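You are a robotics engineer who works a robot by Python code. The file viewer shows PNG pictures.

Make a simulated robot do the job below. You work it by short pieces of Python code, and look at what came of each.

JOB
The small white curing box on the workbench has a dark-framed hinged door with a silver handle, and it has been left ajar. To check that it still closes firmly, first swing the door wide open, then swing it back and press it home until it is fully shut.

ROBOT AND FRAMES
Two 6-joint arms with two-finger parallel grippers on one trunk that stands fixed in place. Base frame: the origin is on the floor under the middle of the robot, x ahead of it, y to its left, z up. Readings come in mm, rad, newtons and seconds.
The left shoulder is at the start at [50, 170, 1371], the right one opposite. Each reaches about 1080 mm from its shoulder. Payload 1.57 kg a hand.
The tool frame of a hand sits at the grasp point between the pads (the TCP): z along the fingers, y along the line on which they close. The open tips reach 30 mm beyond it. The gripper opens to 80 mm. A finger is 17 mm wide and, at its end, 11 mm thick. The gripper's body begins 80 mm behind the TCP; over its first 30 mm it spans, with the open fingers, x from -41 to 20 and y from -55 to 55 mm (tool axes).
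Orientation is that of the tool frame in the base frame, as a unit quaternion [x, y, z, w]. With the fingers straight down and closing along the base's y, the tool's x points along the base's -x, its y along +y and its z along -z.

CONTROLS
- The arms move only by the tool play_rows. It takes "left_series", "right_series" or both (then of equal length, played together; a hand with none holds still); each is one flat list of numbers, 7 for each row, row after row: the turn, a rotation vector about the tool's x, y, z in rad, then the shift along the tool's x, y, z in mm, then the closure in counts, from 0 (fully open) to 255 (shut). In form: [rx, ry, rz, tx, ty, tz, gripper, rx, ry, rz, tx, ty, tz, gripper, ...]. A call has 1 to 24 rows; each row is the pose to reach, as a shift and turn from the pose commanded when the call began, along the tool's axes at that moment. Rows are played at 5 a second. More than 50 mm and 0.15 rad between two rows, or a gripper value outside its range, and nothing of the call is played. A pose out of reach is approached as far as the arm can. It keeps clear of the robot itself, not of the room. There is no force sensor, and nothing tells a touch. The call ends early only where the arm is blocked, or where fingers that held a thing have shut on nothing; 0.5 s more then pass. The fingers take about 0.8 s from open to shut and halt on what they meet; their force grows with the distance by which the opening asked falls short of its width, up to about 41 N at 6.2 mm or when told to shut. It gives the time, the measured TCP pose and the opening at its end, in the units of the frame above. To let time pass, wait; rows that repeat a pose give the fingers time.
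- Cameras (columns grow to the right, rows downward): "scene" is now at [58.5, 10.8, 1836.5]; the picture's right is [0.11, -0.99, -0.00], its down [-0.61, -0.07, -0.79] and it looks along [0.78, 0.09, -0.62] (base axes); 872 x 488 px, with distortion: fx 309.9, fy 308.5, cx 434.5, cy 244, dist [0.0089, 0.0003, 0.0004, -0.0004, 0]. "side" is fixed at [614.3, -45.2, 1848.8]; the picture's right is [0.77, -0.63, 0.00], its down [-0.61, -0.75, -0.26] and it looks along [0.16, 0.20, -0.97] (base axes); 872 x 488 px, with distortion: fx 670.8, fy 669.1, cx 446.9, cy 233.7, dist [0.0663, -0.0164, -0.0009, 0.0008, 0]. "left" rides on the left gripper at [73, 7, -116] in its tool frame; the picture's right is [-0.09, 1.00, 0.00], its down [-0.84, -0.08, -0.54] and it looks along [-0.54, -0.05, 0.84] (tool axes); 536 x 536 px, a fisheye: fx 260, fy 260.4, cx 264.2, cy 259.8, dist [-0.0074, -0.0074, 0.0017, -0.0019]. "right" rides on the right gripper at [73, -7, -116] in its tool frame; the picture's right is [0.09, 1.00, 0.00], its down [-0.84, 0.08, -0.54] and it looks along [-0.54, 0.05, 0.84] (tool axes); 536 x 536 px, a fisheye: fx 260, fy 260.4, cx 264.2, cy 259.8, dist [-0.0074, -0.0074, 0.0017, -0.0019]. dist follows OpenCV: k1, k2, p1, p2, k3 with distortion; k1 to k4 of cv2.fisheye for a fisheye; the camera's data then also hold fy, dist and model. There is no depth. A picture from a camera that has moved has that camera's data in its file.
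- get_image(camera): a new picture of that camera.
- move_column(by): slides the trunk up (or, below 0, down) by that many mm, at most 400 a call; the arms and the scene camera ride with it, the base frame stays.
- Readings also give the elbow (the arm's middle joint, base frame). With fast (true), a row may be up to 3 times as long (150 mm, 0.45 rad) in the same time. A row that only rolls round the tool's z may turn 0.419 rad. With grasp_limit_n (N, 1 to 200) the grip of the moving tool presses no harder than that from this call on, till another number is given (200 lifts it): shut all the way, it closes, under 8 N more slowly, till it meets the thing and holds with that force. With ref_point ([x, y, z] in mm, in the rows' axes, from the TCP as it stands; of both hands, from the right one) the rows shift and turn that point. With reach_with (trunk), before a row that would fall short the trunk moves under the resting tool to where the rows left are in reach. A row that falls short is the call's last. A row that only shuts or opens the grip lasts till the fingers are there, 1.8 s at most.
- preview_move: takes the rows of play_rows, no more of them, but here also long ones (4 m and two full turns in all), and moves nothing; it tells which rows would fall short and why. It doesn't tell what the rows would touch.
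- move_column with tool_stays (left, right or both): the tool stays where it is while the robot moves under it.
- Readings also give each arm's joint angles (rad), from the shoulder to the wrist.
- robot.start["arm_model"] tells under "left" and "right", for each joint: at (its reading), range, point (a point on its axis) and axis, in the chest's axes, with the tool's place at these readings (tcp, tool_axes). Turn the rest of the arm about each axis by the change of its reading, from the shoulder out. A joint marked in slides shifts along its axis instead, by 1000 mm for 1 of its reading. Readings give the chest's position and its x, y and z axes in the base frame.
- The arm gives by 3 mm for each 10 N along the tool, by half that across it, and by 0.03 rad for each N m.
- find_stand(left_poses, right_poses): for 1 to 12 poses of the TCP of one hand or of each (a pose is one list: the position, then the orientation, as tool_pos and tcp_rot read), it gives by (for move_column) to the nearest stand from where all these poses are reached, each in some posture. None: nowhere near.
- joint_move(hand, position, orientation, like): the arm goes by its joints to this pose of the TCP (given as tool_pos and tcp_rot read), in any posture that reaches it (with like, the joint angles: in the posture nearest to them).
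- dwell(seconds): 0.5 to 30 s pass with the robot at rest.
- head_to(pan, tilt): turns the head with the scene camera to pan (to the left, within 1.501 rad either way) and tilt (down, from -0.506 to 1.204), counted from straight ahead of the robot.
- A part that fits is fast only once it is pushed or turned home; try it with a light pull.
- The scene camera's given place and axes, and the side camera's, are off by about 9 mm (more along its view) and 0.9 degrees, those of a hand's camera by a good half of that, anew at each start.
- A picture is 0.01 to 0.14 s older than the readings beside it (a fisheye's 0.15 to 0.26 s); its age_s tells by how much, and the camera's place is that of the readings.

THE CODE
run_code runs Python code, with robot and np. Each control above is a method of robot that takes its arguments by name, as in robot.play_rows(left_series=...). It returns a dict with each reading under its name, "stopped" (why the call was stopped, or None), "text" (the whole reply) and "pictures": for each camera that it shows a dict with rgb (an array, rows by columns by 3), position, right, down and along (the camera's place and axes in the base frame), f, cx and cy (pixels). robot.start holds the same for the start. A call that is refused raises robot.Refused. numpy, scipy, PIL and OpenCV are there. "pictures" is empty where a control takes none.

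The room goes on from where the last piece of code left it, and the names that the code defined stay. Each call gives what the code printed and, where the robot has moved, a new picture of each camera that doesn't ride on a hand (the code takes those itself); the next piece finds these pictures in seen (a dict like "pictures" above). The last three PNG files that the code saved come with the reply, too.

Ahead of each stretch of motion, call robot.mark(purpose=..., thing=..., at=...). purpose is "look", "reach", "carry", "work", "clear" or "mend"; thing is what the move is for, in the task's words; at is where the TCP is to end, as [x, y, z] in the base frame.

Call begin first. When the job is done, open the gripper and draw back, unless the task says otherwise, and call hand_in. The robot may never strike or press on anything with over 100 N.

Request:
begin()

```text
The code runs in /workdir/runs/start0.
time: 0.0
left_tool_pos: [794.1, 170.9, 1150.4]
left_tcp_rot: [0.0, 1.0, -0.001, -0.001]
left_grip_width: 80.1
left_joint angles: [0.0, 0.0, 0.152, 0.19, 0.0, -1.571, 0.0]
left_elbow: [690.5, 169.5, 1369.7]
right_tool_pos: [632.2, -228.5, 1150.3]
right_tcp_rot: [0.001, 1.0, 0.0, -0.001]
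right_grip_width: 79.9
right_joint angles: [0.098, 0.0, 0.093, 0.093, 0.0, -1.571, -0.098]
right_elbow: [531.8, -217.4, 1371.8]
trunk travel left (down, up): [-876.0, 94.0]
chest position: [2.7, -1.0, 1370.2]
chest axes: [[1.0, 0.0, -0.0015], [0.0, 1.0, 0.0001], [0.0015, -0.0001, 1.0]]
head pan, tilt: [0.113, 0.667]
at 0 s; pictures: scene, side
```

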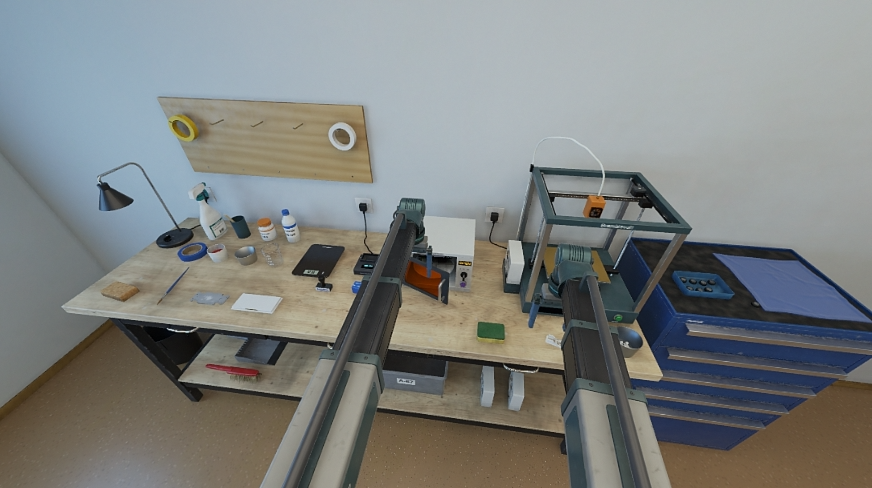

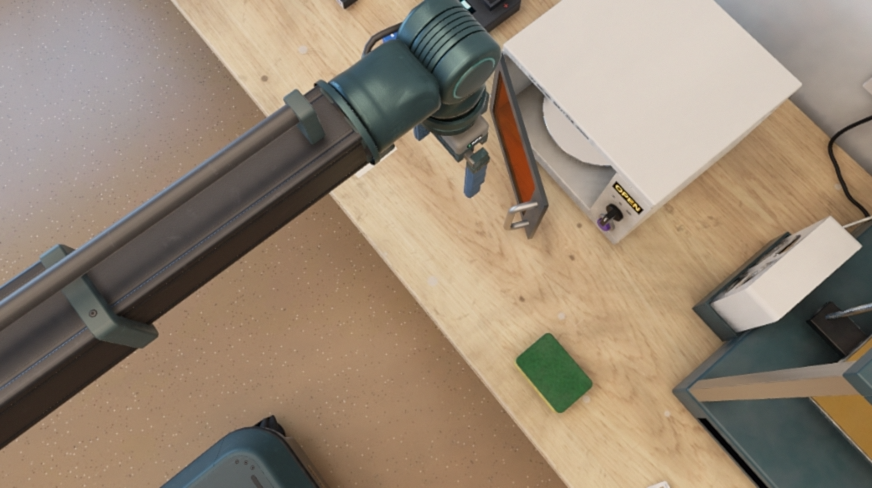

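```python
import cv2, json
from PIL import Image
print(robot.start.keys())
print(json.dumps(robot.start['arm_model'],default=lambda o:np.array(o).tolist()))
P={}
for c in ['scene','side','left','right']:
    r=robot.get_image(camera=c)
    P[c]=r['pictures'][c]
    print(c,{k:v for k,v in P[c].items() if k!='rgb'})
def crop(p,box,s,name):
    im=Image.fromarray(p['rgb']).crop(box)
    im=im.resize((im.width*s,im.height*s),Image.BICUBIC); im.save(name)
crop(P['scene'],(340,190,520,350),6,'a.png')
crop(P['side'],(440,0,720,270),4,'b.png')
crop(P['left'],(0,0,536,536),2,'c.png')
```

```text
dict_keys(['stopped', 'text', 'time', 'left_tool_pos', 'left_tcp_rot', 'left_grip_width', 'left_joint angles', 'left_elbow', 'right_tool_pos', 'right_tcp_rot', 'right_grip_width', 'right_joint angles', 'right_elbow', 'trunk travel left (down, up)', 'chest position', 'chest axes', 'head pan, tilt', 'pictures', 'arm_model'])
{"left": {"at": [0.0, 0.0, 0.15115, 0.19059, 0.0, -1.57027, 0.0], "range": [[-1.8675, 1.8675], [0.0, 0.0], [0.0, 0.24435], [0.0, 0.24435], [-2.86234, 2.86234], [-2.00713, 2.00713], [-3.00197, 3.00197]], "point": [[48.1, 170.1, -109.2], [47.9, 170.1, 0.8], [479.1, 170.1, 1.5], [689.7, 170.1, 1.8], [689.7, 170.1, 1.8], [789.7, 170.1, 1.9], [789.8, 170.1, -63.1]], "axis": [[-0.0015, 0.0001, 1.0], [0.0, 0.0, 0.0], [1.0, 0.0, 0.0016], [1.0, 0.0, 0.0016], [-1.0, 0.0, -0.0016], [0.0, -1.0, 0.0], [-0.002, 0.0, 1.0]], "slides": [false, false, true, true, false, false, false], "tcp": [790.1, 170.1, -218.1], "tool_axes": [[-1.0, 0.0, -0.002], [0.0, 1.0, 0.0], [0.002, 0.0, -1.0]]}, "right": {"at": [0.09809, 0.00017, 0.09198, 0.09198, 0.0, -1.57027, -0.09809], "range": [[-1.8675, 1.8675], [0.0, 0.0], [0.0, 0.24435], [0.0, 0.24435], [-2.86234, 2.86234], [-2.00713, 2.00713], [-3.00197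, 3.00197]], "point": [[48.1, -169.9, -109.2], [47.9, -169.9, 0.8], [418.1, -206.3, 1.4], [529.5, -217.3, 1.6], [529.5, -217.3, 1.6], [629.0, -227.1, 1.7], [629.1, -227.1, -63.3]], "axis": [[0.0015, -0.0001, -1.0], [0.0, 0.0, 0.0], [0.9952, -0.098, 0.0016], [0.9952, -0.098, 0.0016], [0.9952, -0.098, 0.0016], [-0.098, -0.9952, -0.0001], [0.002, -0.0001, -1.0]], "slides": [false, false, true, true, false, false, false], "tcp": [629.5, -227.1, -218.3], "tool_axes": [[-1.0, 0.0, -0.002], [0.0, 1.0, -0.0001], [0.002, -0.0001, -1.0]]}}
scene {'position': array([  58.5,   10.8, 1836.5]), 'right': array([ 1.134e-01, -9.935e-01, -3.000e-04]), 'down': array([-0.615 , -0.07  , -0.7854]), 'along': array([ 0.7803,  0.0892, -0.619 ]), 'f': 309.9, 'cx': 434.5, 'cy': 244.0, 'fy': 308.5, 'dist': array([ 0.0089,  0.0003,  0.0004, -0.0004,  0.    ]), 'model': 'radial', 'age_s': 0.04}
side {'position': array([ 614.3,  -45.2, 1848.8]), 'right': array([ 0.7742, -0.6329,  0.    ]), 'down': array([-0.6114, -0.748 , -0.2582]), 'along': array([ 0.1634,  0.1999, -0.9661]), 'f': 670.8, 'cx': 446.9, 'cy': 233.7, 'fy': 669.1, 'dist': array([ 0.0663, -0.0164, -0.0009,  0.0008,  0.    ]), 'model': 'radial', 'age_s': 0.089}
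left {'position': array([ 720.7,  177. , 1265. ]), 'right': array([ 9.180e-02,  9.957e-01, -3.000e-04]), 'down': array([ 0.8374, -0.077 ,  0.5411]), 'along': array([ 0.5388, -0.0499, -0.841 ]), 'f': 260.0, 'cx': 264.2, 'cy': 259.8, 'fy': 260.4, 'dist': array([-0.0074, -0.0074,  0.0017, -0.0019]), 'model': 'fisheye', 'age_s': 0.202}
right {'position': array([ 561.3, -233.9, 1265. ]), 'right': array([-0.0917,  0.9958,  0.0016]), 'down': array([0.838 , 0.0763, 0.5404]), 'along': array([ 0.538 ,  0.0508, -0.8414]), 'f': 260.0, 'cx': 264.2, 'cy': 259.8, 'fy': 260.4, 'dist': array([-0.0074, -0.0074,  0.0017, -0.0019]), 'model': 'fisheye', 'age_s': 0.215}
at 0 s; pictures: a.png, b.png, c.png
```

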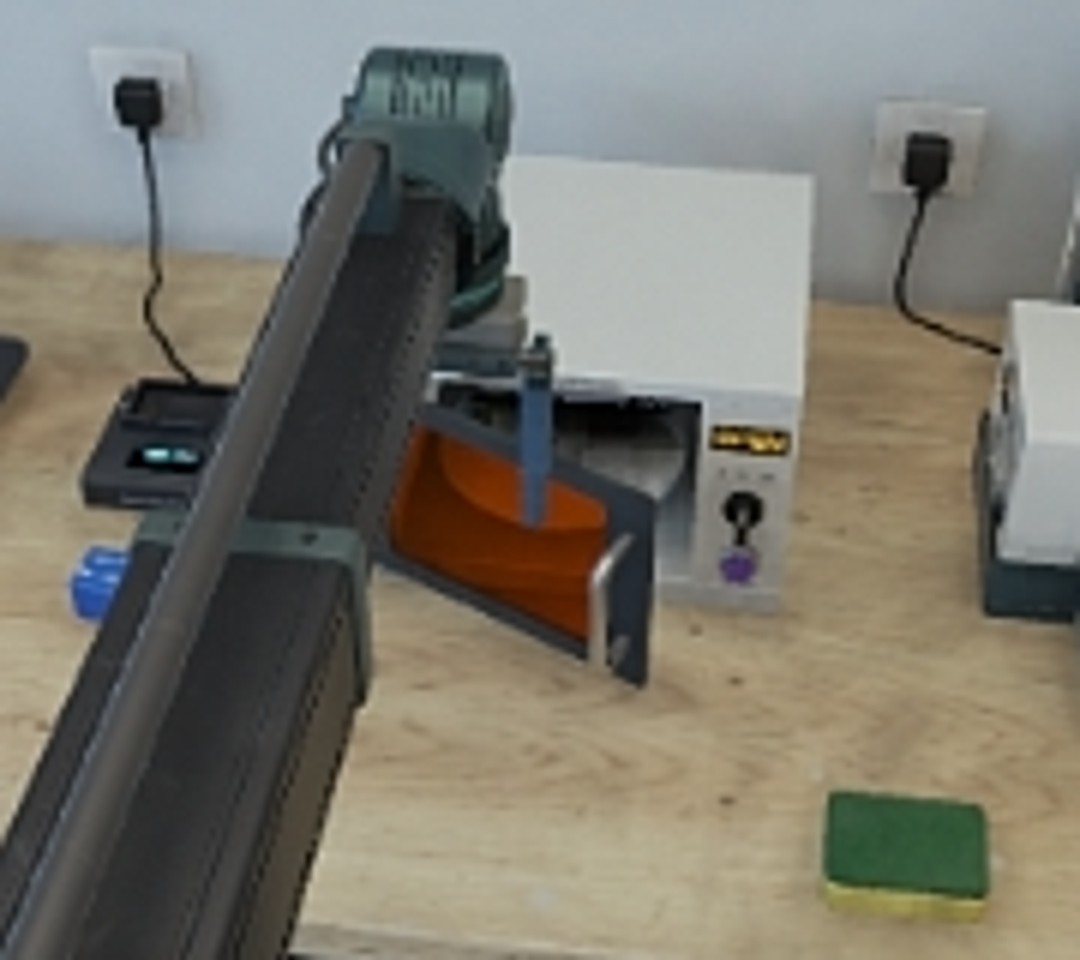

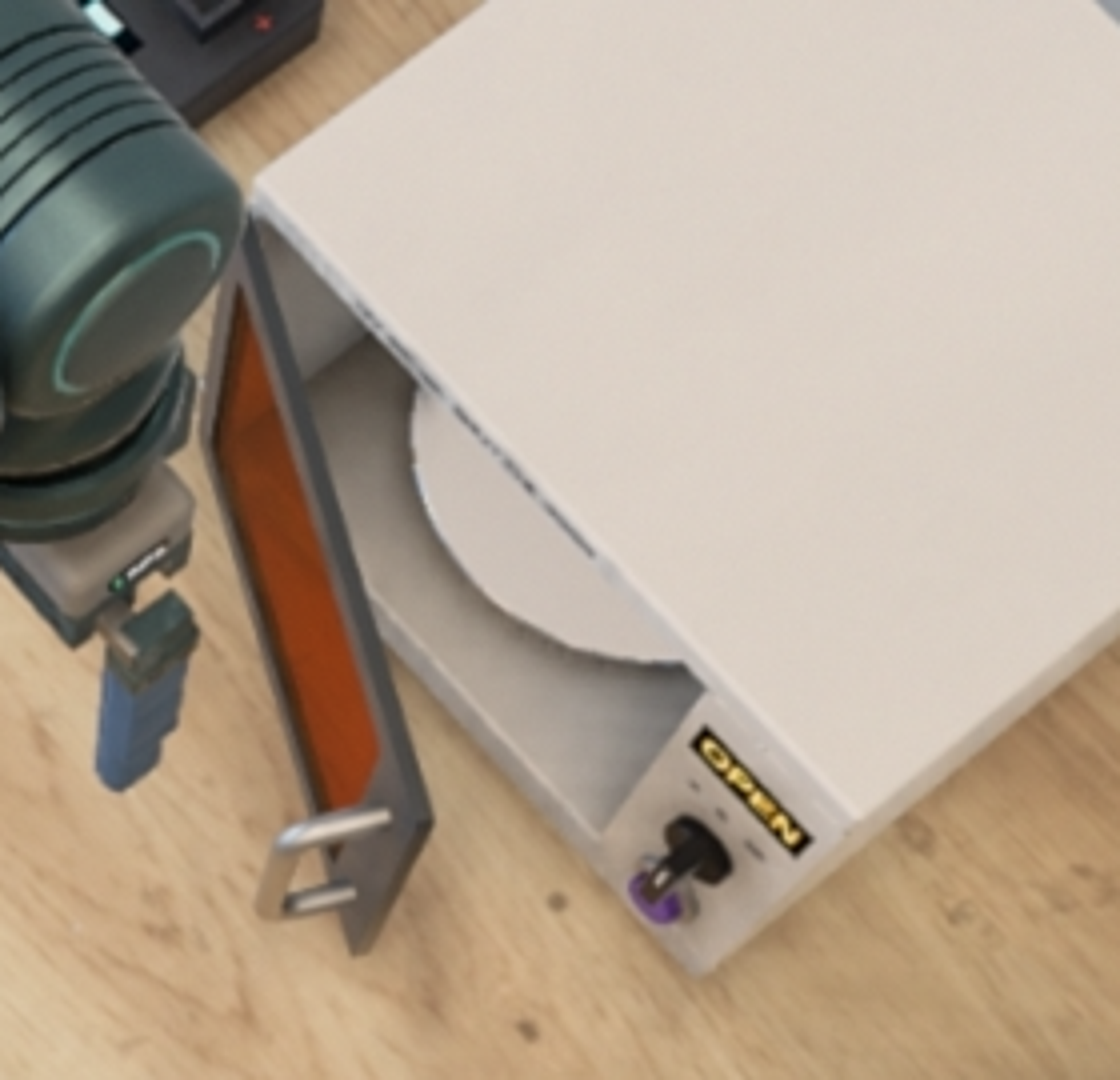

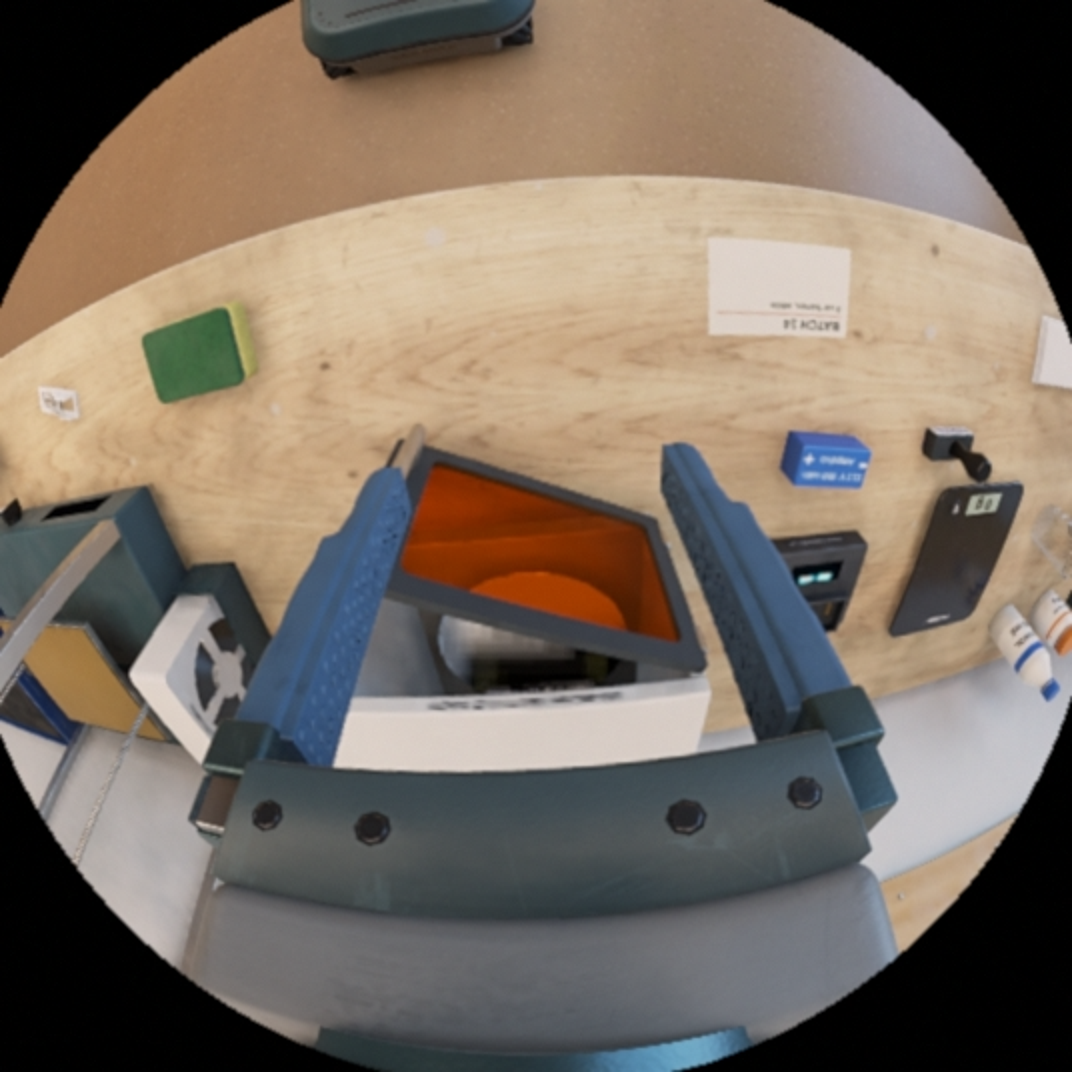

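```python
from scipy.spatial.transform import Rotation as R
np.set_printoptions(precision=3,suppress=True,linewidth=160)
def KK(p): return np.array([[p['f'],0,p['cx']],[0,p['fy'],p['cy']],[0,0,1.]])
def ray(p,uv):
    a=np.array(uv,float).reshape(1,1,2)
    if p['model']=='fisheye': n=cv2.fisheye.undistortPoints(a,KK(p),np.array(p['dist'],float))
    else: n=cv2.undistortPoints(a,KK(p),np.array(p['dist'],float))
    x,y=n.ravel()
    d=x*p['right']+y*p['down']+p['along']
    return np.array(p['position'],float),d/np.linalg.norm(d)
def proj(p,X):
    X=np.atleast_2d(np.array(X,float))-p['position']
    c=np.stack([X@p['right'],X@p['down'],X@p['along']],1).reshape(-1,1,3)
    if p['model']=='fisheye': u,_=cv2.fisheye.projectPoints(c,np.zeros(3),np.zeros(3),KK(p),np.array(p['dist'],float))
    else: u,_=cv2.projectPoints(c,np.zeros(3),np.zeros(3),KK(p),np.array(p['dist'],float))
    return u.reshape(-1,2)
def tri(obs):
    A=np.zeros((3,3));b=np.zeros(3);rs=[]
    for p,uv in obs:
        o,d=ray(p,uv);M=np.eye(3)-np.outer(d,d);A+=M;b+=M@o;rs.append((o,M))
    X=np.linalg.solve(A,b)
    return X,[round(float(np.linalg.norm(M@(X-o))),1) for o,M in rs]
def onz(p,uv,z):
    o,d=ray(p,uv);return o+d*(z-o[2])/d[2]
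sc=lambda x,y:(P['scene'],(340+(x+.5)/6-.5,190+(y+.5)/6-.5))
sd=lambda x,y:(P['side'],(440+(x+.5)/4-.5,(y+.5)/4-.5))
lf=lambda x,y:(P['left'],((x+.5)/2-.5,(y+.5)/2-.5))
pts={'box top FR':[sc(802,396),sd(856,815)],
'box top BR':[sc(814,176),(P['side'],(802,84))],
'box bot FR':[sc(778,612),sd(703,976)],
'box top FL':[sd(256,180),lf(710,684)],
'door top free':[sc(655,502),sd(425,822)],
'door bot free':[sc(644,686),sd(358,955),lf(426,447)],
'door top hinge':[sd(246,212),lf(703,668)],
'door bot hinge':[sd(203,445),lf(657,520)],
'handle top':[sc(600,572),sd(288,840)],
'handle bot':[sc(597,664),sd(268,910),lf(419,428)],
'handle top root':[sc(625,540),sd(388,819)],
'knot':[sc(735,680),sd(527,1029),lf(353,474)],
'knot2':[sc(696,628),sd(557,901)],
'spot':[sc(541,897),(P['side'],(433,281)),lf(434,237)],
'knob':[sc(742,525),sd(657,885)],
}
for k,v in pts.items(): print(k,*tri(v))
crop(P['right'],(0,0,536,536),2,'a.png')
crop(P['side'],(0,0,872,488),2,'b.png')
crop(P['scene'],(200,130,700,430),3,'c.png')
```

```text
box top FR [ 954.863  -23.132 1085.017] [9.9, 9.9]
box top BR [1190.162  -26.417 1095.661] [10.8, 10.8]
box bot FR [959.143 -23.227 883.606] [8.5, 8.5]
box top FL [ 956.219  259.404 1085.012] [0.3, 0.3]
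door top free [ 858.39    59.012 1076.076] [7.9, 7.9]
door bot free [878.478  68.166 882.733] [13.3, 11.1, 12.5]
door top hinge [ 949.747  255.863 1077.629] [0.2, 0.2]
door bot hinge [938.626 252.104 936.207] [3.4, 3.4]
handle top [ 833.025   87.924 1039.361] [7.1, 7.1]
handle bot [840.246  90.32  948.509] [7.6, 6.4, 4.3]
handle top root [ 862.58    74.622 1037.814] [5.9, 5.9]
knot [902.744   3.972 875.127] [9.2, 8.3, 5.3]
knot2 [936.309  32.073 885.623] [8.4, 8.4]
spot [719.716 108.211 872.189] [4.6, 5.8, 2.8]
knob [929.174   6.138 993.729] [8.0, 8.0]
at 0 s; pictures: a.png, b.png, c.png
```

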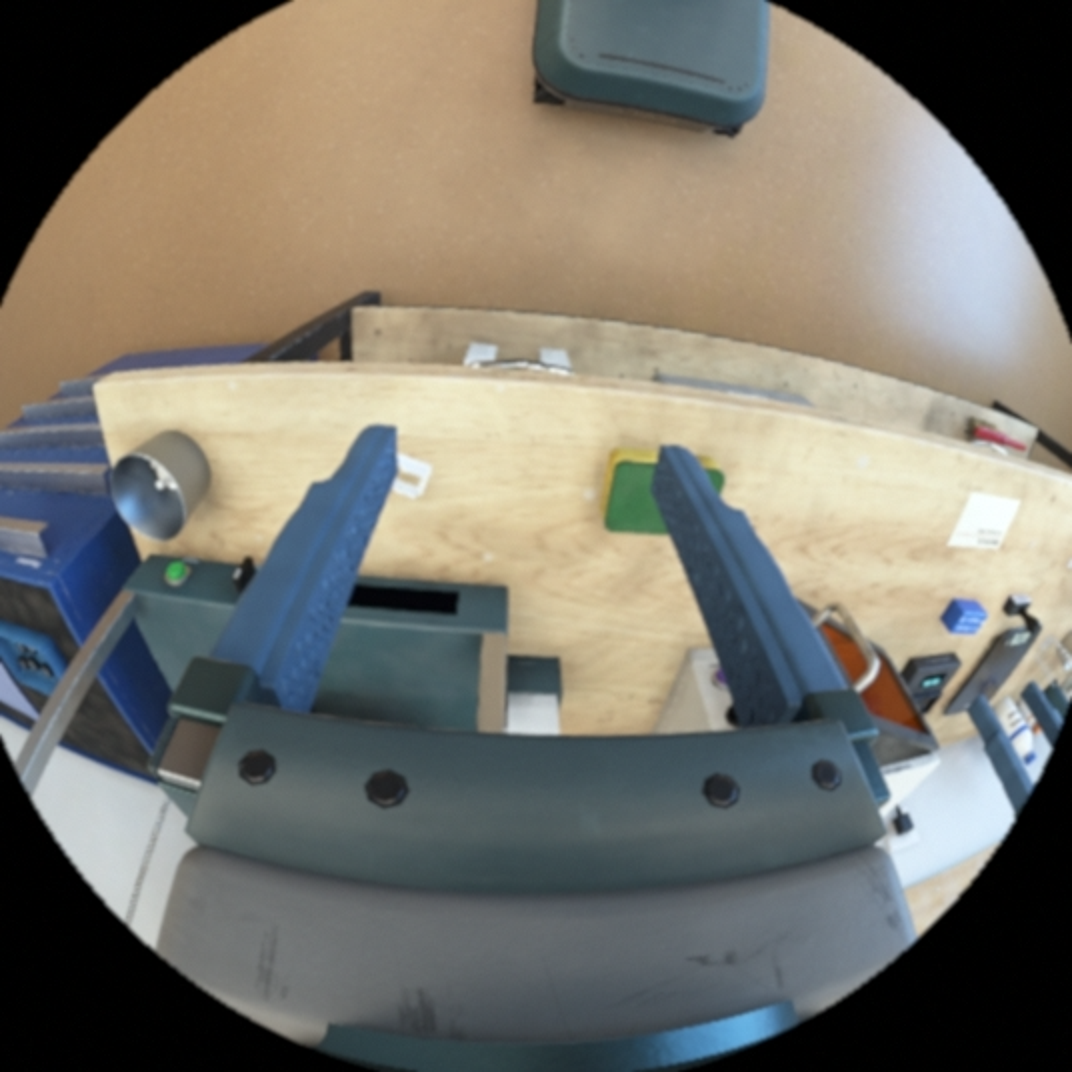

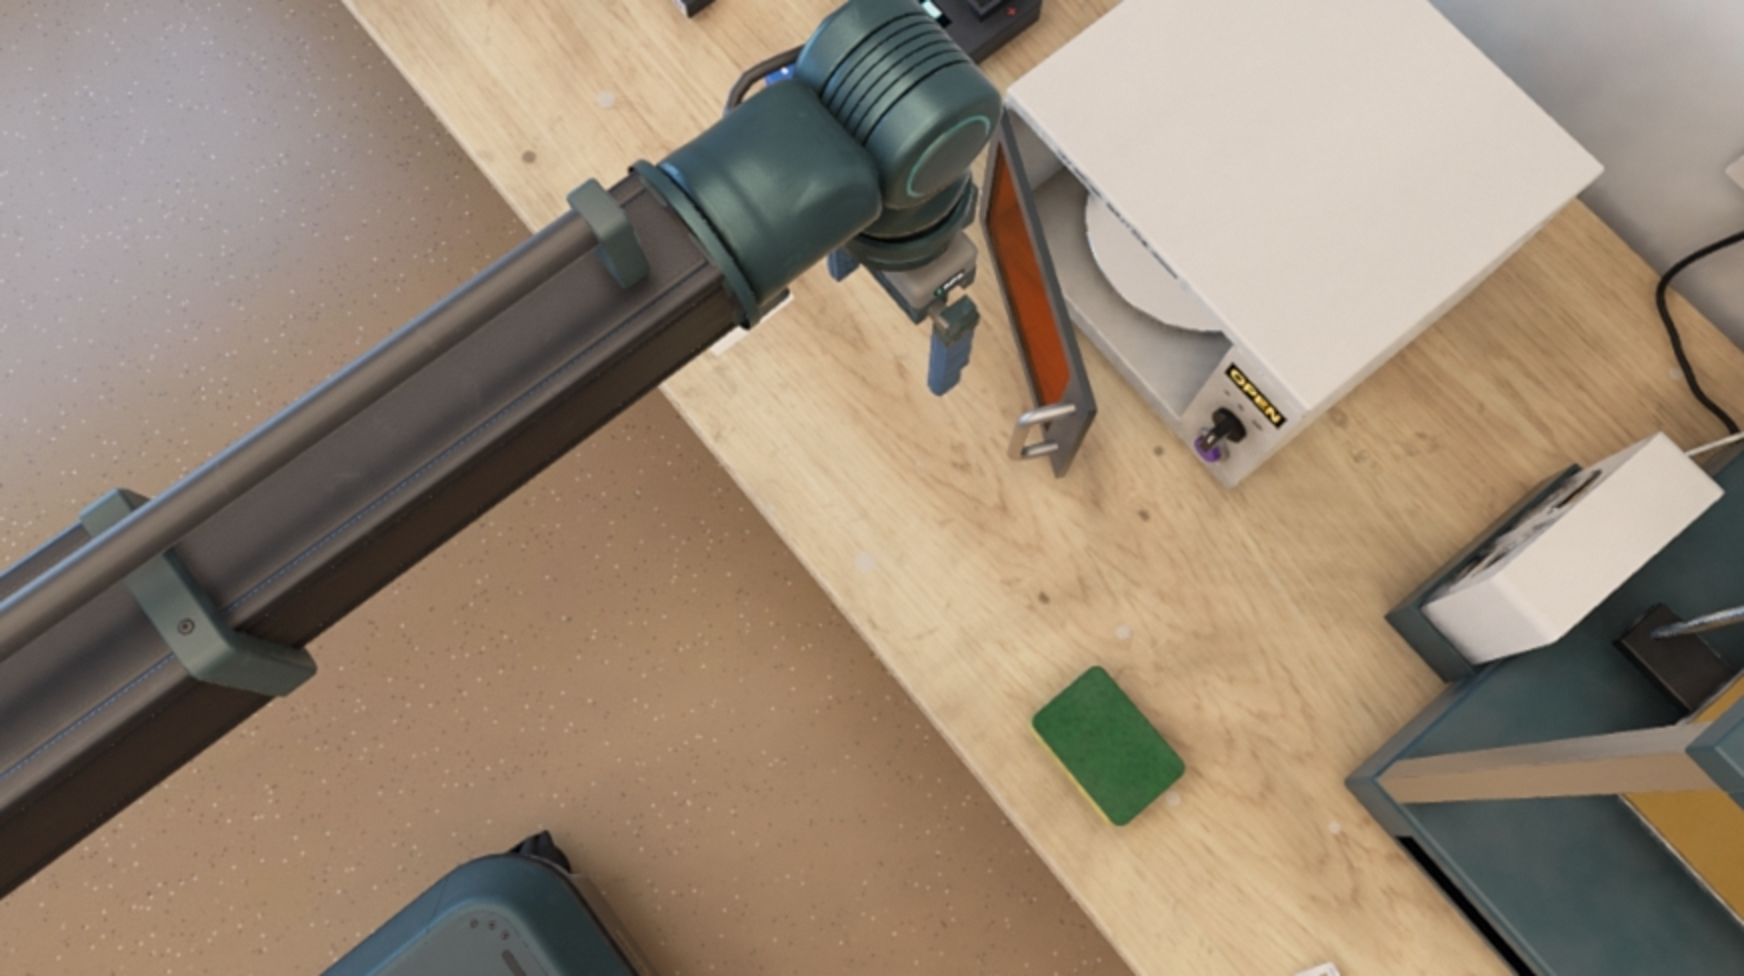

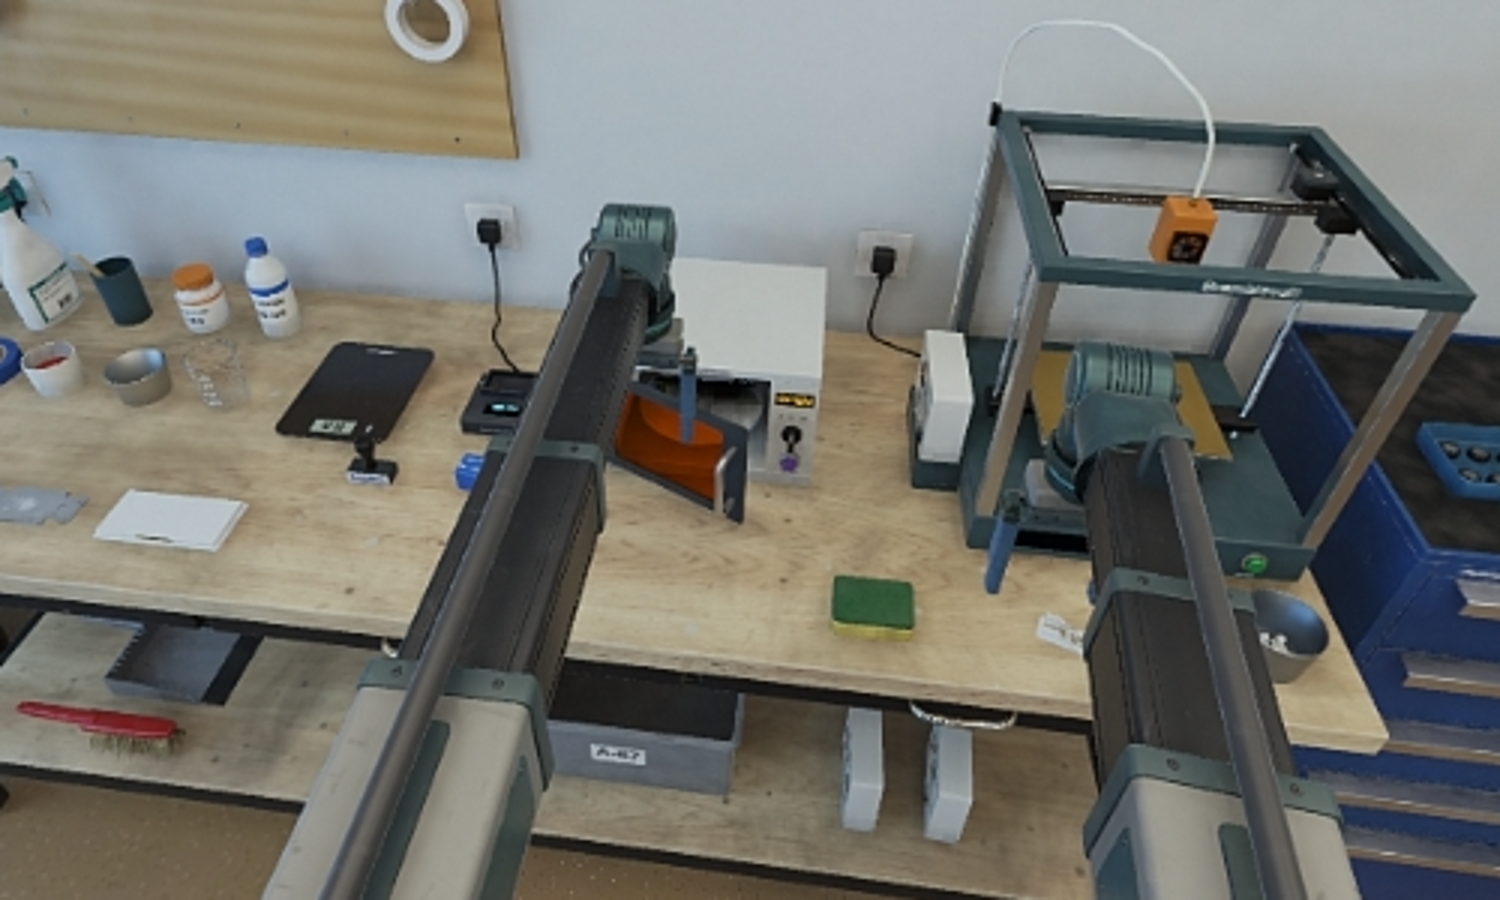

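```python
def toolR(yaw,tilt):
    # yaw: heading of fingers (0=+x), tilt from straight down
    R0=R.from_quat([0,1,0,0])
    return R.from_euler('z',yaw)*R.from_euler('y',-tilt)*R0
print(toolR(0,0.6).as_matrix())
cur_p=np.array(robot.start['left_tool_pos']);cur_R=R.from_quat(robot.start['left_tcp_rot'])
def rows(poses,p0,R0):
    out=[]
    for p,Rr,g in poses:
        out+=list((R0.inv()*Rr).as_rotvec())+list(R0.inv().apply(np.array(p)-p0))+[g]
    return [float(x) for x in out]
d=np.radians
r=robot.preview_move(left_series=rows([([790,110,1040],toolR(d(-25),d(35)),100)],cur_p,cur_R));print(r['text'])
r=robot.preview_move(left_series=rows([([790,110,1190],toolR(d(-25),d(35)),100)],cur_p,cur_R));print(r['text'])
r=robot.preview_move(left_series=rows([([790,110,1165],toolR(d(-25),d(35)),100)],cur_p,cur_R));print(r['text'])
H=np.array([950,256.]);
ps=[]
for a in [0,25,50,75,90,100,110]:
    v=R.from_euler('z',d(-a)).apply([-35,-200,0])
    ps.append([H[0]+v[0],H[1]+v[1],1005]+list(toolR(d(-a),d(35)).as_quat()))
print(np.array(ps))
print(robot.find_stand(left_poses=[[float(x) for x in p] for p in ps])['text'])
def grid(p,box,s,name,step=10,marks=None):
    im=np.array(Image.fromarray(p['rgb']).crop(box).resize(((box[2]-box[0])*s,(box[3]-box[1])*s),Image.BICUBIC)).copy()
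    for x in range((box[0]//step+1)*step,box[2],step):
        X=int((x-box[0]+.5)*s);cv2.line(im,(X,0),(X,8),(255,0,0),1);cv2.putText(im,str(x),(X-12,20),0,.4,(255,0,0),1)
    for y in range((box[1]//step+1)*step,box[3],step):
        Y=int((y-box[1]+.5)*s);cv2.line(im,(0,Y),(8,Y),(255,0,0),1);cv2.putText(im,str(y),(10,Y+4),0,.4,(255,0,0),1)
    if marks is not None:
        for u in marks:
            cv2.circle(im,(int((u[0]-box[0]+.5)*s),int((u[1]-box[1]+.5)*s)),2,(0,255,0),-1)
    Image.fromarray(im).save(name)
crop(P['left'],(170,195,380,375),6,'a.png')
crop(P['right'],(330,270,500,410),7,'b.png')
crop(P['side'],(450,140,570,250),9,'c.png')
```

```text
[[-0.825  0.     0.565]
 [ 0.     1.     0.   ]
 [-0.565  0.    -0.825]]
left hand would fall short: row 1 (row 1: the arm can't take that pose from this posture; short by 125.0 mm and 0.733 rad; the last pose is in reach with the trunk moved by -150.0 mm; with reach_with the robot looks for a place from which the rows are in reach)
left hand would fall short: row 1 (row 1: the arm can't take that pose from this posture; short by 71.0 mm and 0.716 rad; another posture of the arm reaches the last pose; with reach_with the robot looks for a place from which the rows are in reach)
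left hand would fall short: row 1 (row 1: the arm can't take that pose from this posture; short by 33.0 mm and 0.401 rad; no clear posture reaches the last pose from here; it does with the tool turned by [0.105, 0.244, 0.0] rad about the base axes; with reach_with the robot looks for a place from which the rows are in reach)
[[ 915.      56.    1005.       0.       0.954    0.       0.301]
 [ 833.756   89.53  1005.       0.206    0.931   -0.065    0.294]
 [ 774.294  154.254 1005.       0.403    0.864   -0.127    0.273]
 [ 747.756  238.044 1005.       0.581    0.757   -0.183    0.239]
 [ 750.     291.    1005.       0.674    0.674   -0.213    0.213]
 [ 759.116  325.198 1005.       0.731    0.613   -0.23     0.193]
 [ 774.032  357.293 1005.       0.781    0.547   -0.246    0.172]]
by: None
at 0 s; pictures: scene, side, a.png, b.png, c.png
```

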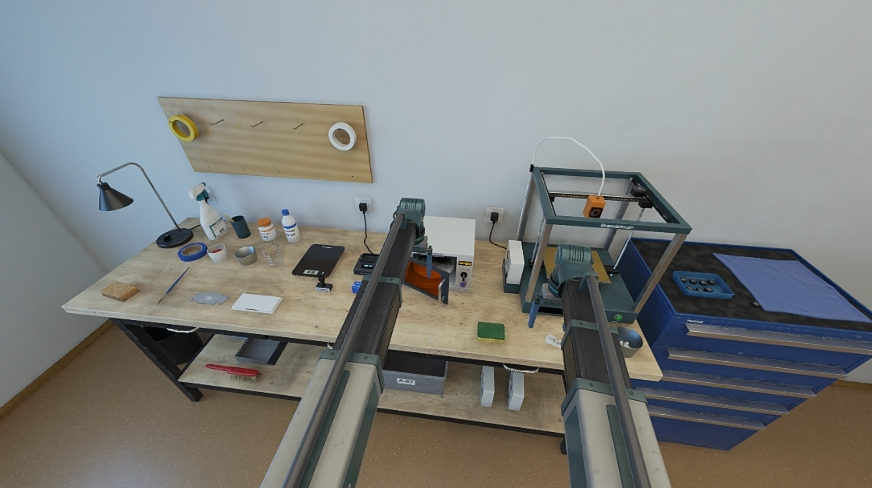

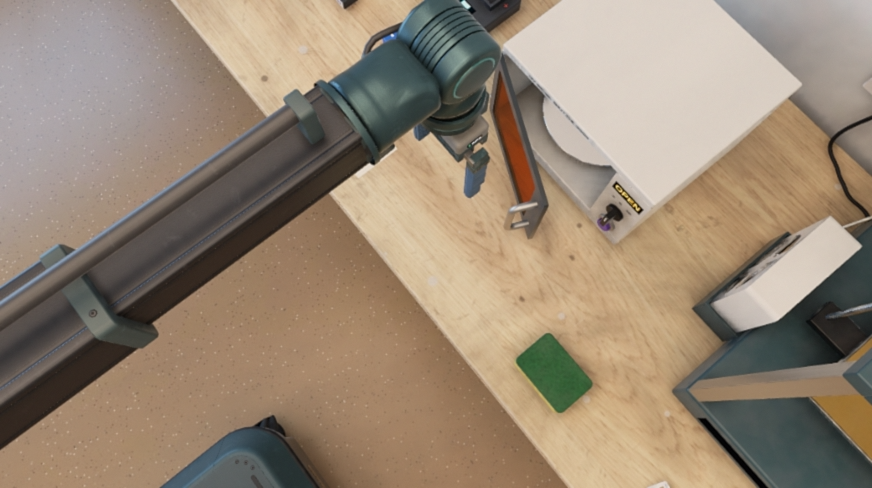

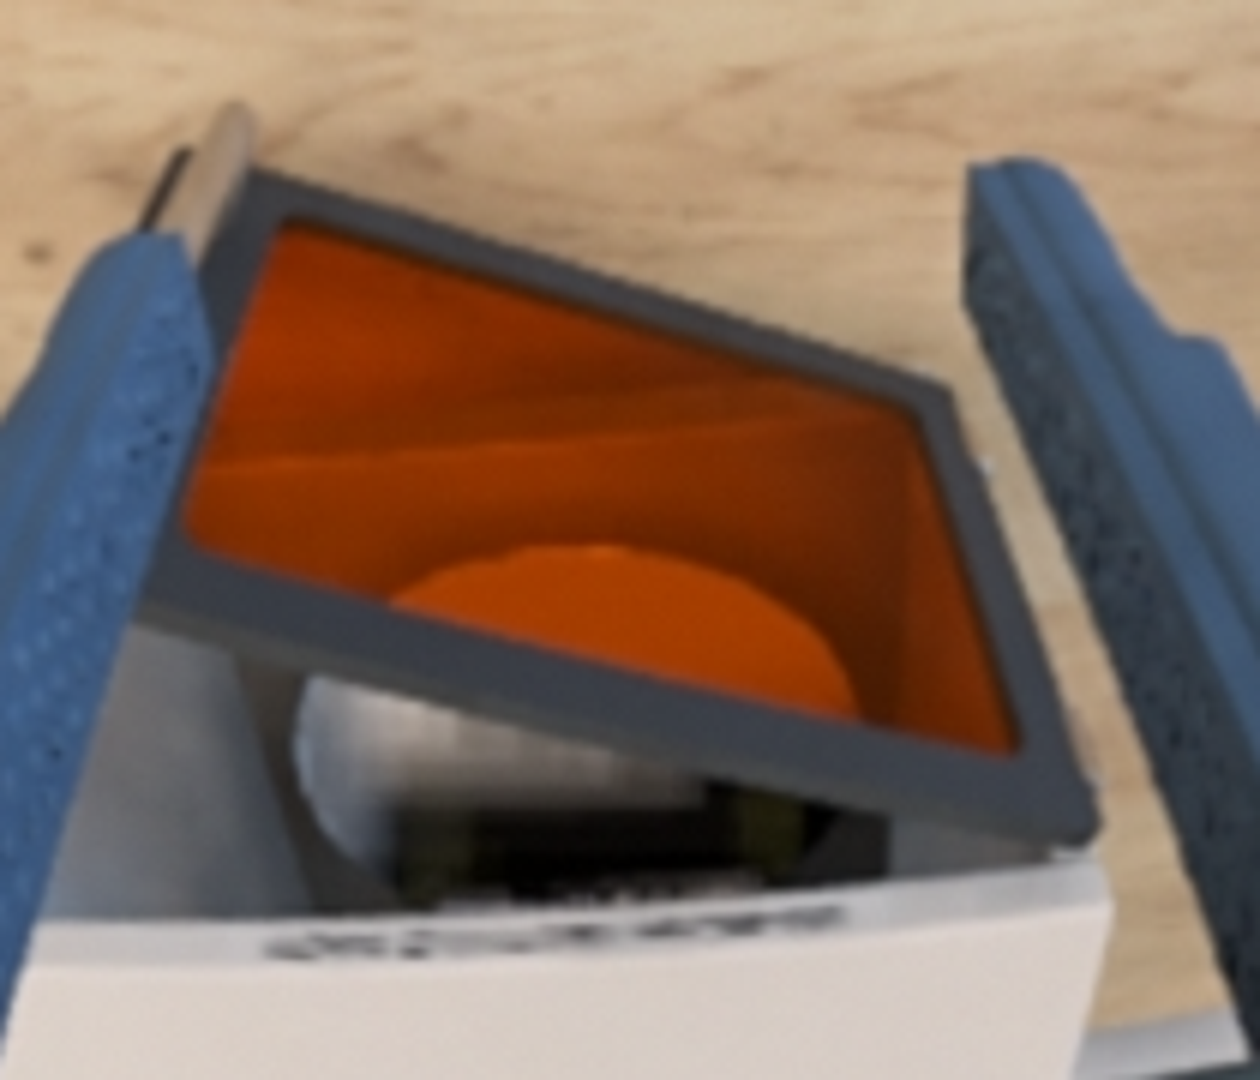

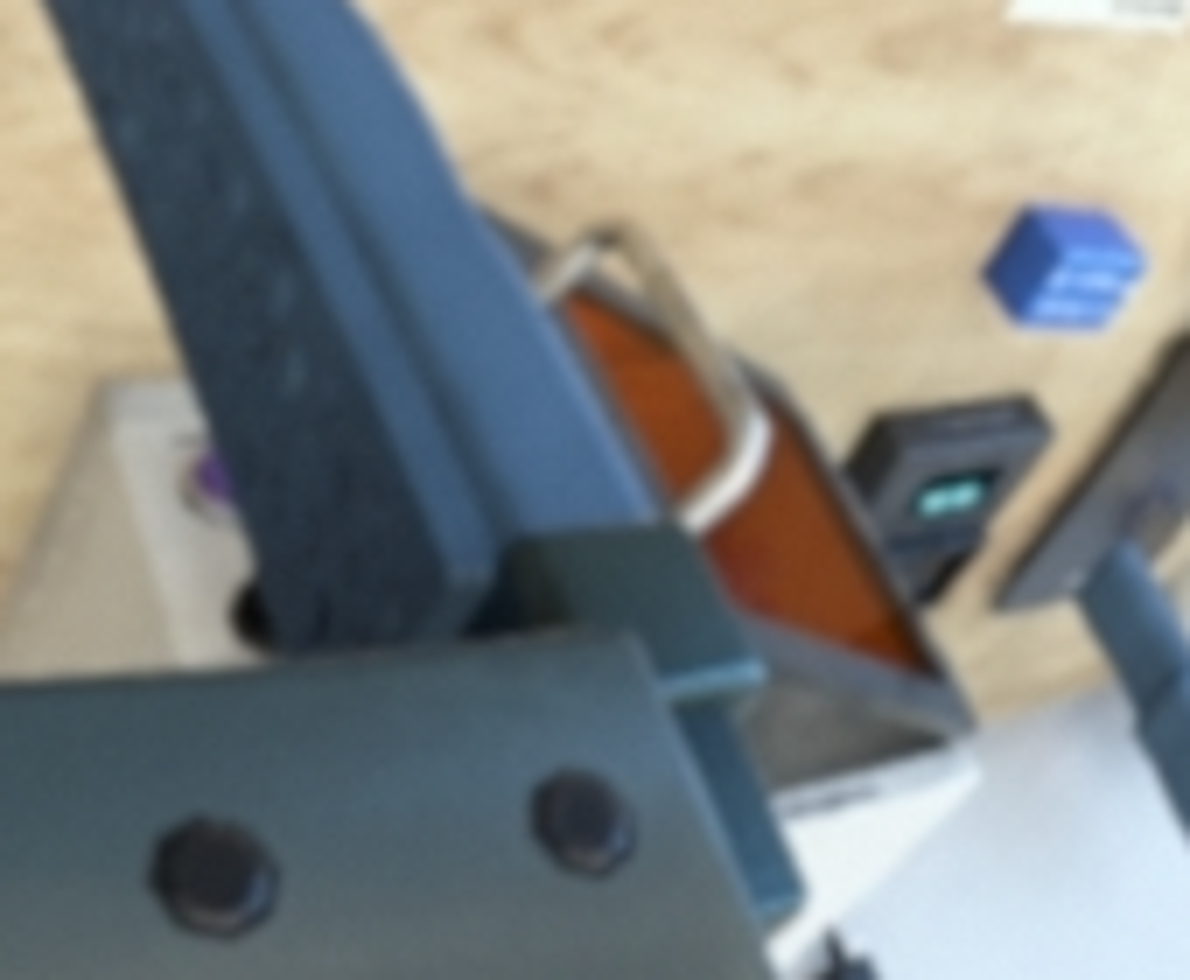

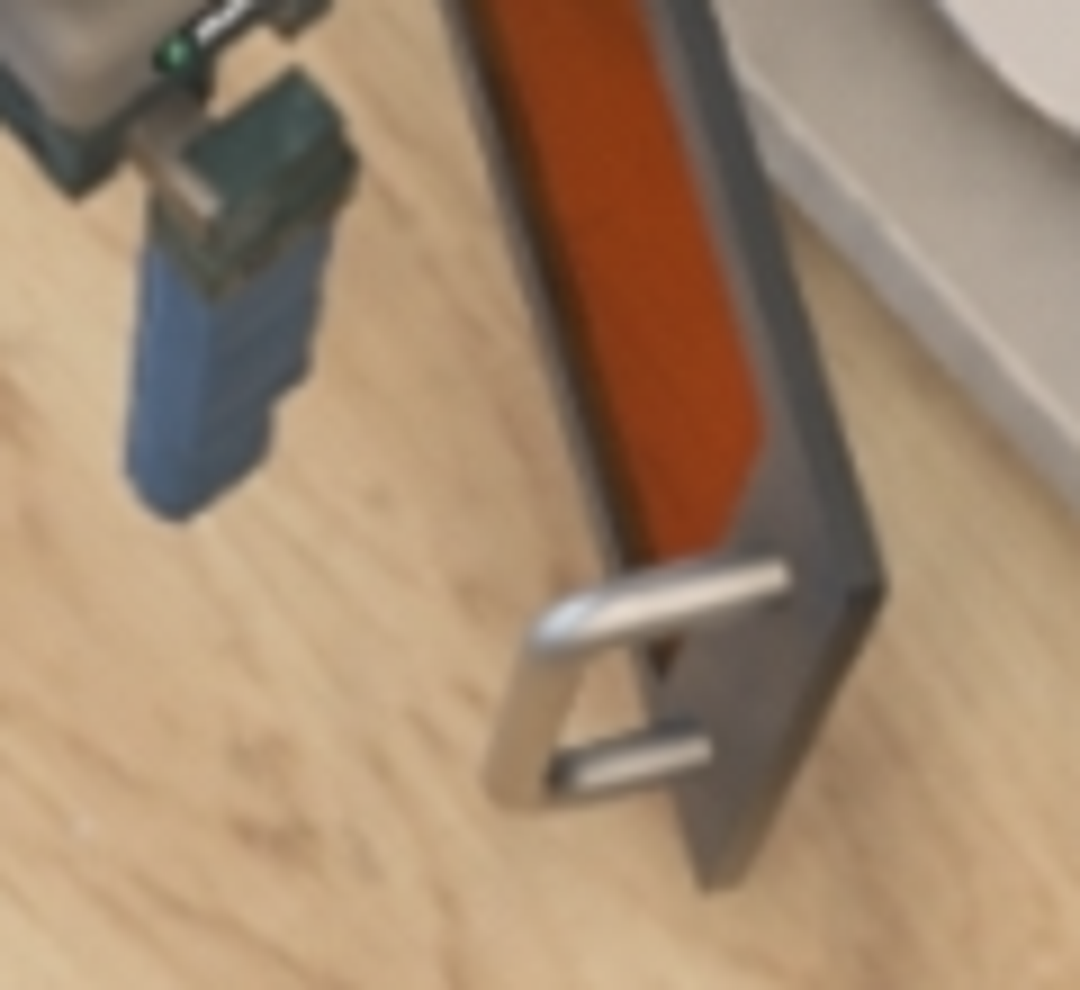

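```python
from scipy.optimize import least_squares
AM=robot.start['arm_model']['left']
def fk(q):
    Rr=np.eye(3);t=np.zeros(3)
    for i in range(7):
        dq=q[i]-AM['at'][i];ax=np.array(AM['axis'][i],float);pt=np.array(AM['point'][i],float)
        if np.linalg.norm(ax)<.5: continue
        if AM['slides'][i]: Ri=np.eye(3);ti=ax*dq*1000
        else: Ri=R.from_rotvec(ax*dq).as_matrix();ti=pt-Ri@pt
        t=Rr@ti+t;Rr=Rr@Ri
    return Rr@np.array(AM['tcp'])+t, Rr@np.array(AM['tool_axes']).T
CH=np.array(robot.start['chest position']);CA=np.array(robot.start['chest axes']).T
def ik(p,Rr,x0=None):
    def f(x):
        pp,M=fk([x[0],0,x[1]/2,x[1]/2,x[2],x[3],x[4]])
        pp=CA@pp+CH+[0,0,x[5]*1000]
        return np.r_[pp-p,200*(R.from_matrix(CA@M).inv()*Rr).as_rotvec()]
    s=least_squares(f,x0 if x0 is not None else [0,.34,0,-1.57,0,0]);return s.x
for tl in [0,25,35,45]:
    print('tilt',tl)
    for a,p in zip([0,25,50,75,90,100,110],ps):
        x=ik(np.array(p[:3]),toolR(d(-a),d(tl)))
        print(a,x,robot.find_stand(left_poses=[[float(v) for v in list(p[:3])+list(toolR(d(-a),d(tl)).as_quat())]])['text'])
```

```text
tilt 0
0 [-0.13   0.472  0.    -1.571  0.13  -0.146] by: None
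25 [-0.101  0.387  0.    -1.571 -0.335 -0.146] by: None
50 [-0.021  0.324  0.    -1.571 -0.852 -0.146] by: None
75 [ 0.099  0.301  0.    -1.571 -1.408 -0.146] by: None
90 [ 0.173  0.31   0.    -1.571 -1.743 -0.146] by: None
100 [ 0.217  0.325  0.    -1.571 -1.962 -0.146] by: None
110 [ 0.255  0.347  0.    -1.571 -2.174 -0.146] by: None
tilt 25
0 [-0.146  0.38  -0.067 -1.139  0.16  -0.167] by: None
25 [-0.058  0.3    0.171 -1.167 -0.414 -0.167] by: None
50 [ 0.085  0.266  0.364 -1.325 -1.003 -0.167] by: None
75 [ 0.232  0.292  0.436 -1.558 -1.543 -0.167] by: None
90 [ 0.298  0.332  0.419 -1.695 -1.842 -0.167] by: None
100 [ 0.329  0.366  0.388 -1.776 -2.034 -0.167] by: None
110 [ 0.35   0.404  0.343 -1.846 -2.222 -0.167] by: None
tilt 35
0 [-0.152  0.347 -0.106 -0.968  0.185 -0.186] by: None
25 [-0.039  0.269  0.265 -1.013 -0.473 -0.186] by: None
50 [ 0.127  0.248  0.532 -1.255 -1.086 -0.186] by: None
75 [ 0.28   0.291  0.611 -1.581 -1.585 -0.186] by: None
90 [ 0.341  0.342  0.583 -1.764 -1.854 -0.186] by: None
100 [ 0.367  0.382  0.541 -1.871 -2.028 -0.186] by: None
110 [ 0.381  0.426  0.481 -1.963 -2.203 -0.186] by: None
tilt 45
0 [-0.158  0.318 -0.156 -0.798  0.222 -0.21 ] by: None
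25 [-0.021  0.242  0.383 -0.867 -0.557 -0.21 ] by: None
50 [ 0.166  0.232  0.711 -1.204 -1.176 -0.21 ] by: None
75 [ 0.322  0.292  0.785 -1.613 -1.613 -0.21 ] by: None
90 [ 0.378  0.352  0.749 -1.835 -1.844 -0.21 ] by: None
100 [ 0.398  0.398  0.699 -1.964 -1.998 -0.21 ] by: None
110 [ 0.407  0.446  0.629 -2.077 -2.158 -0.21 ] by: None
at 0 s; pictures: scene, side
```

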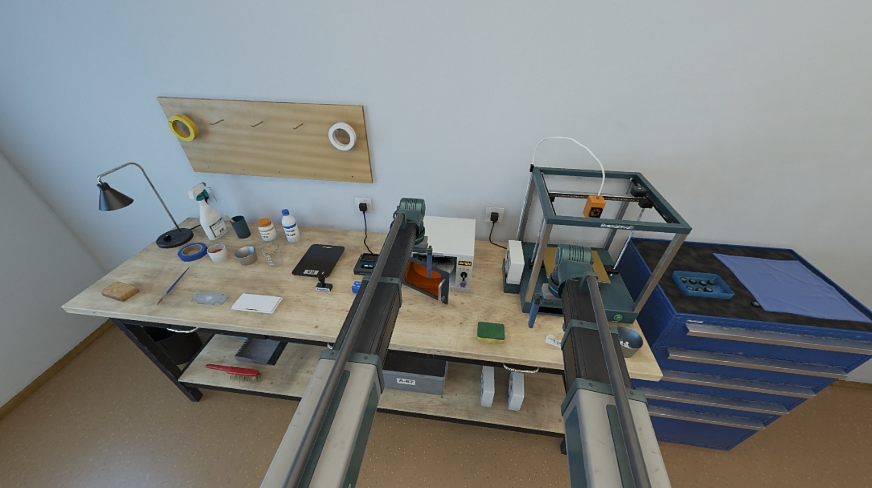

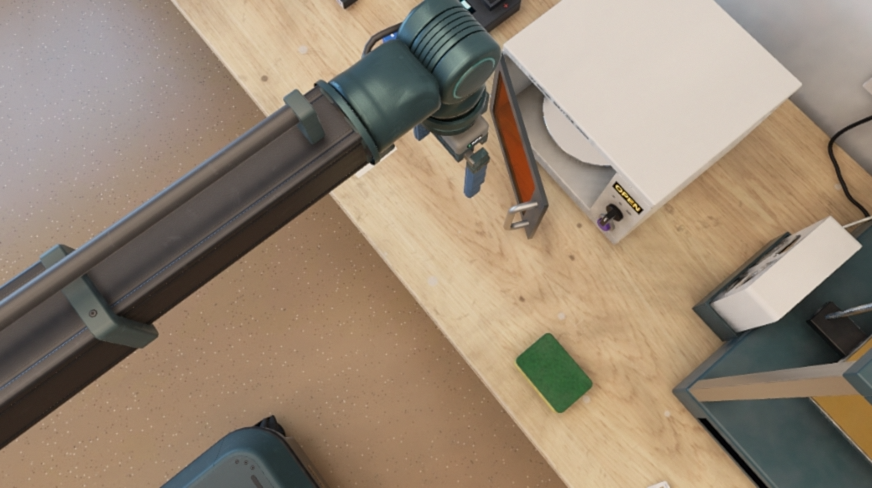

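```python
crop(P['left'],(50,80,480,330),3,'a.png')
crop(P['right'],(230,190,536,400),4,'b.png')
crop(P['side'],(400,130,760,430),4,'c.png')
```

```text
at 0 s; pictures: a.png, b.png, c.png
```

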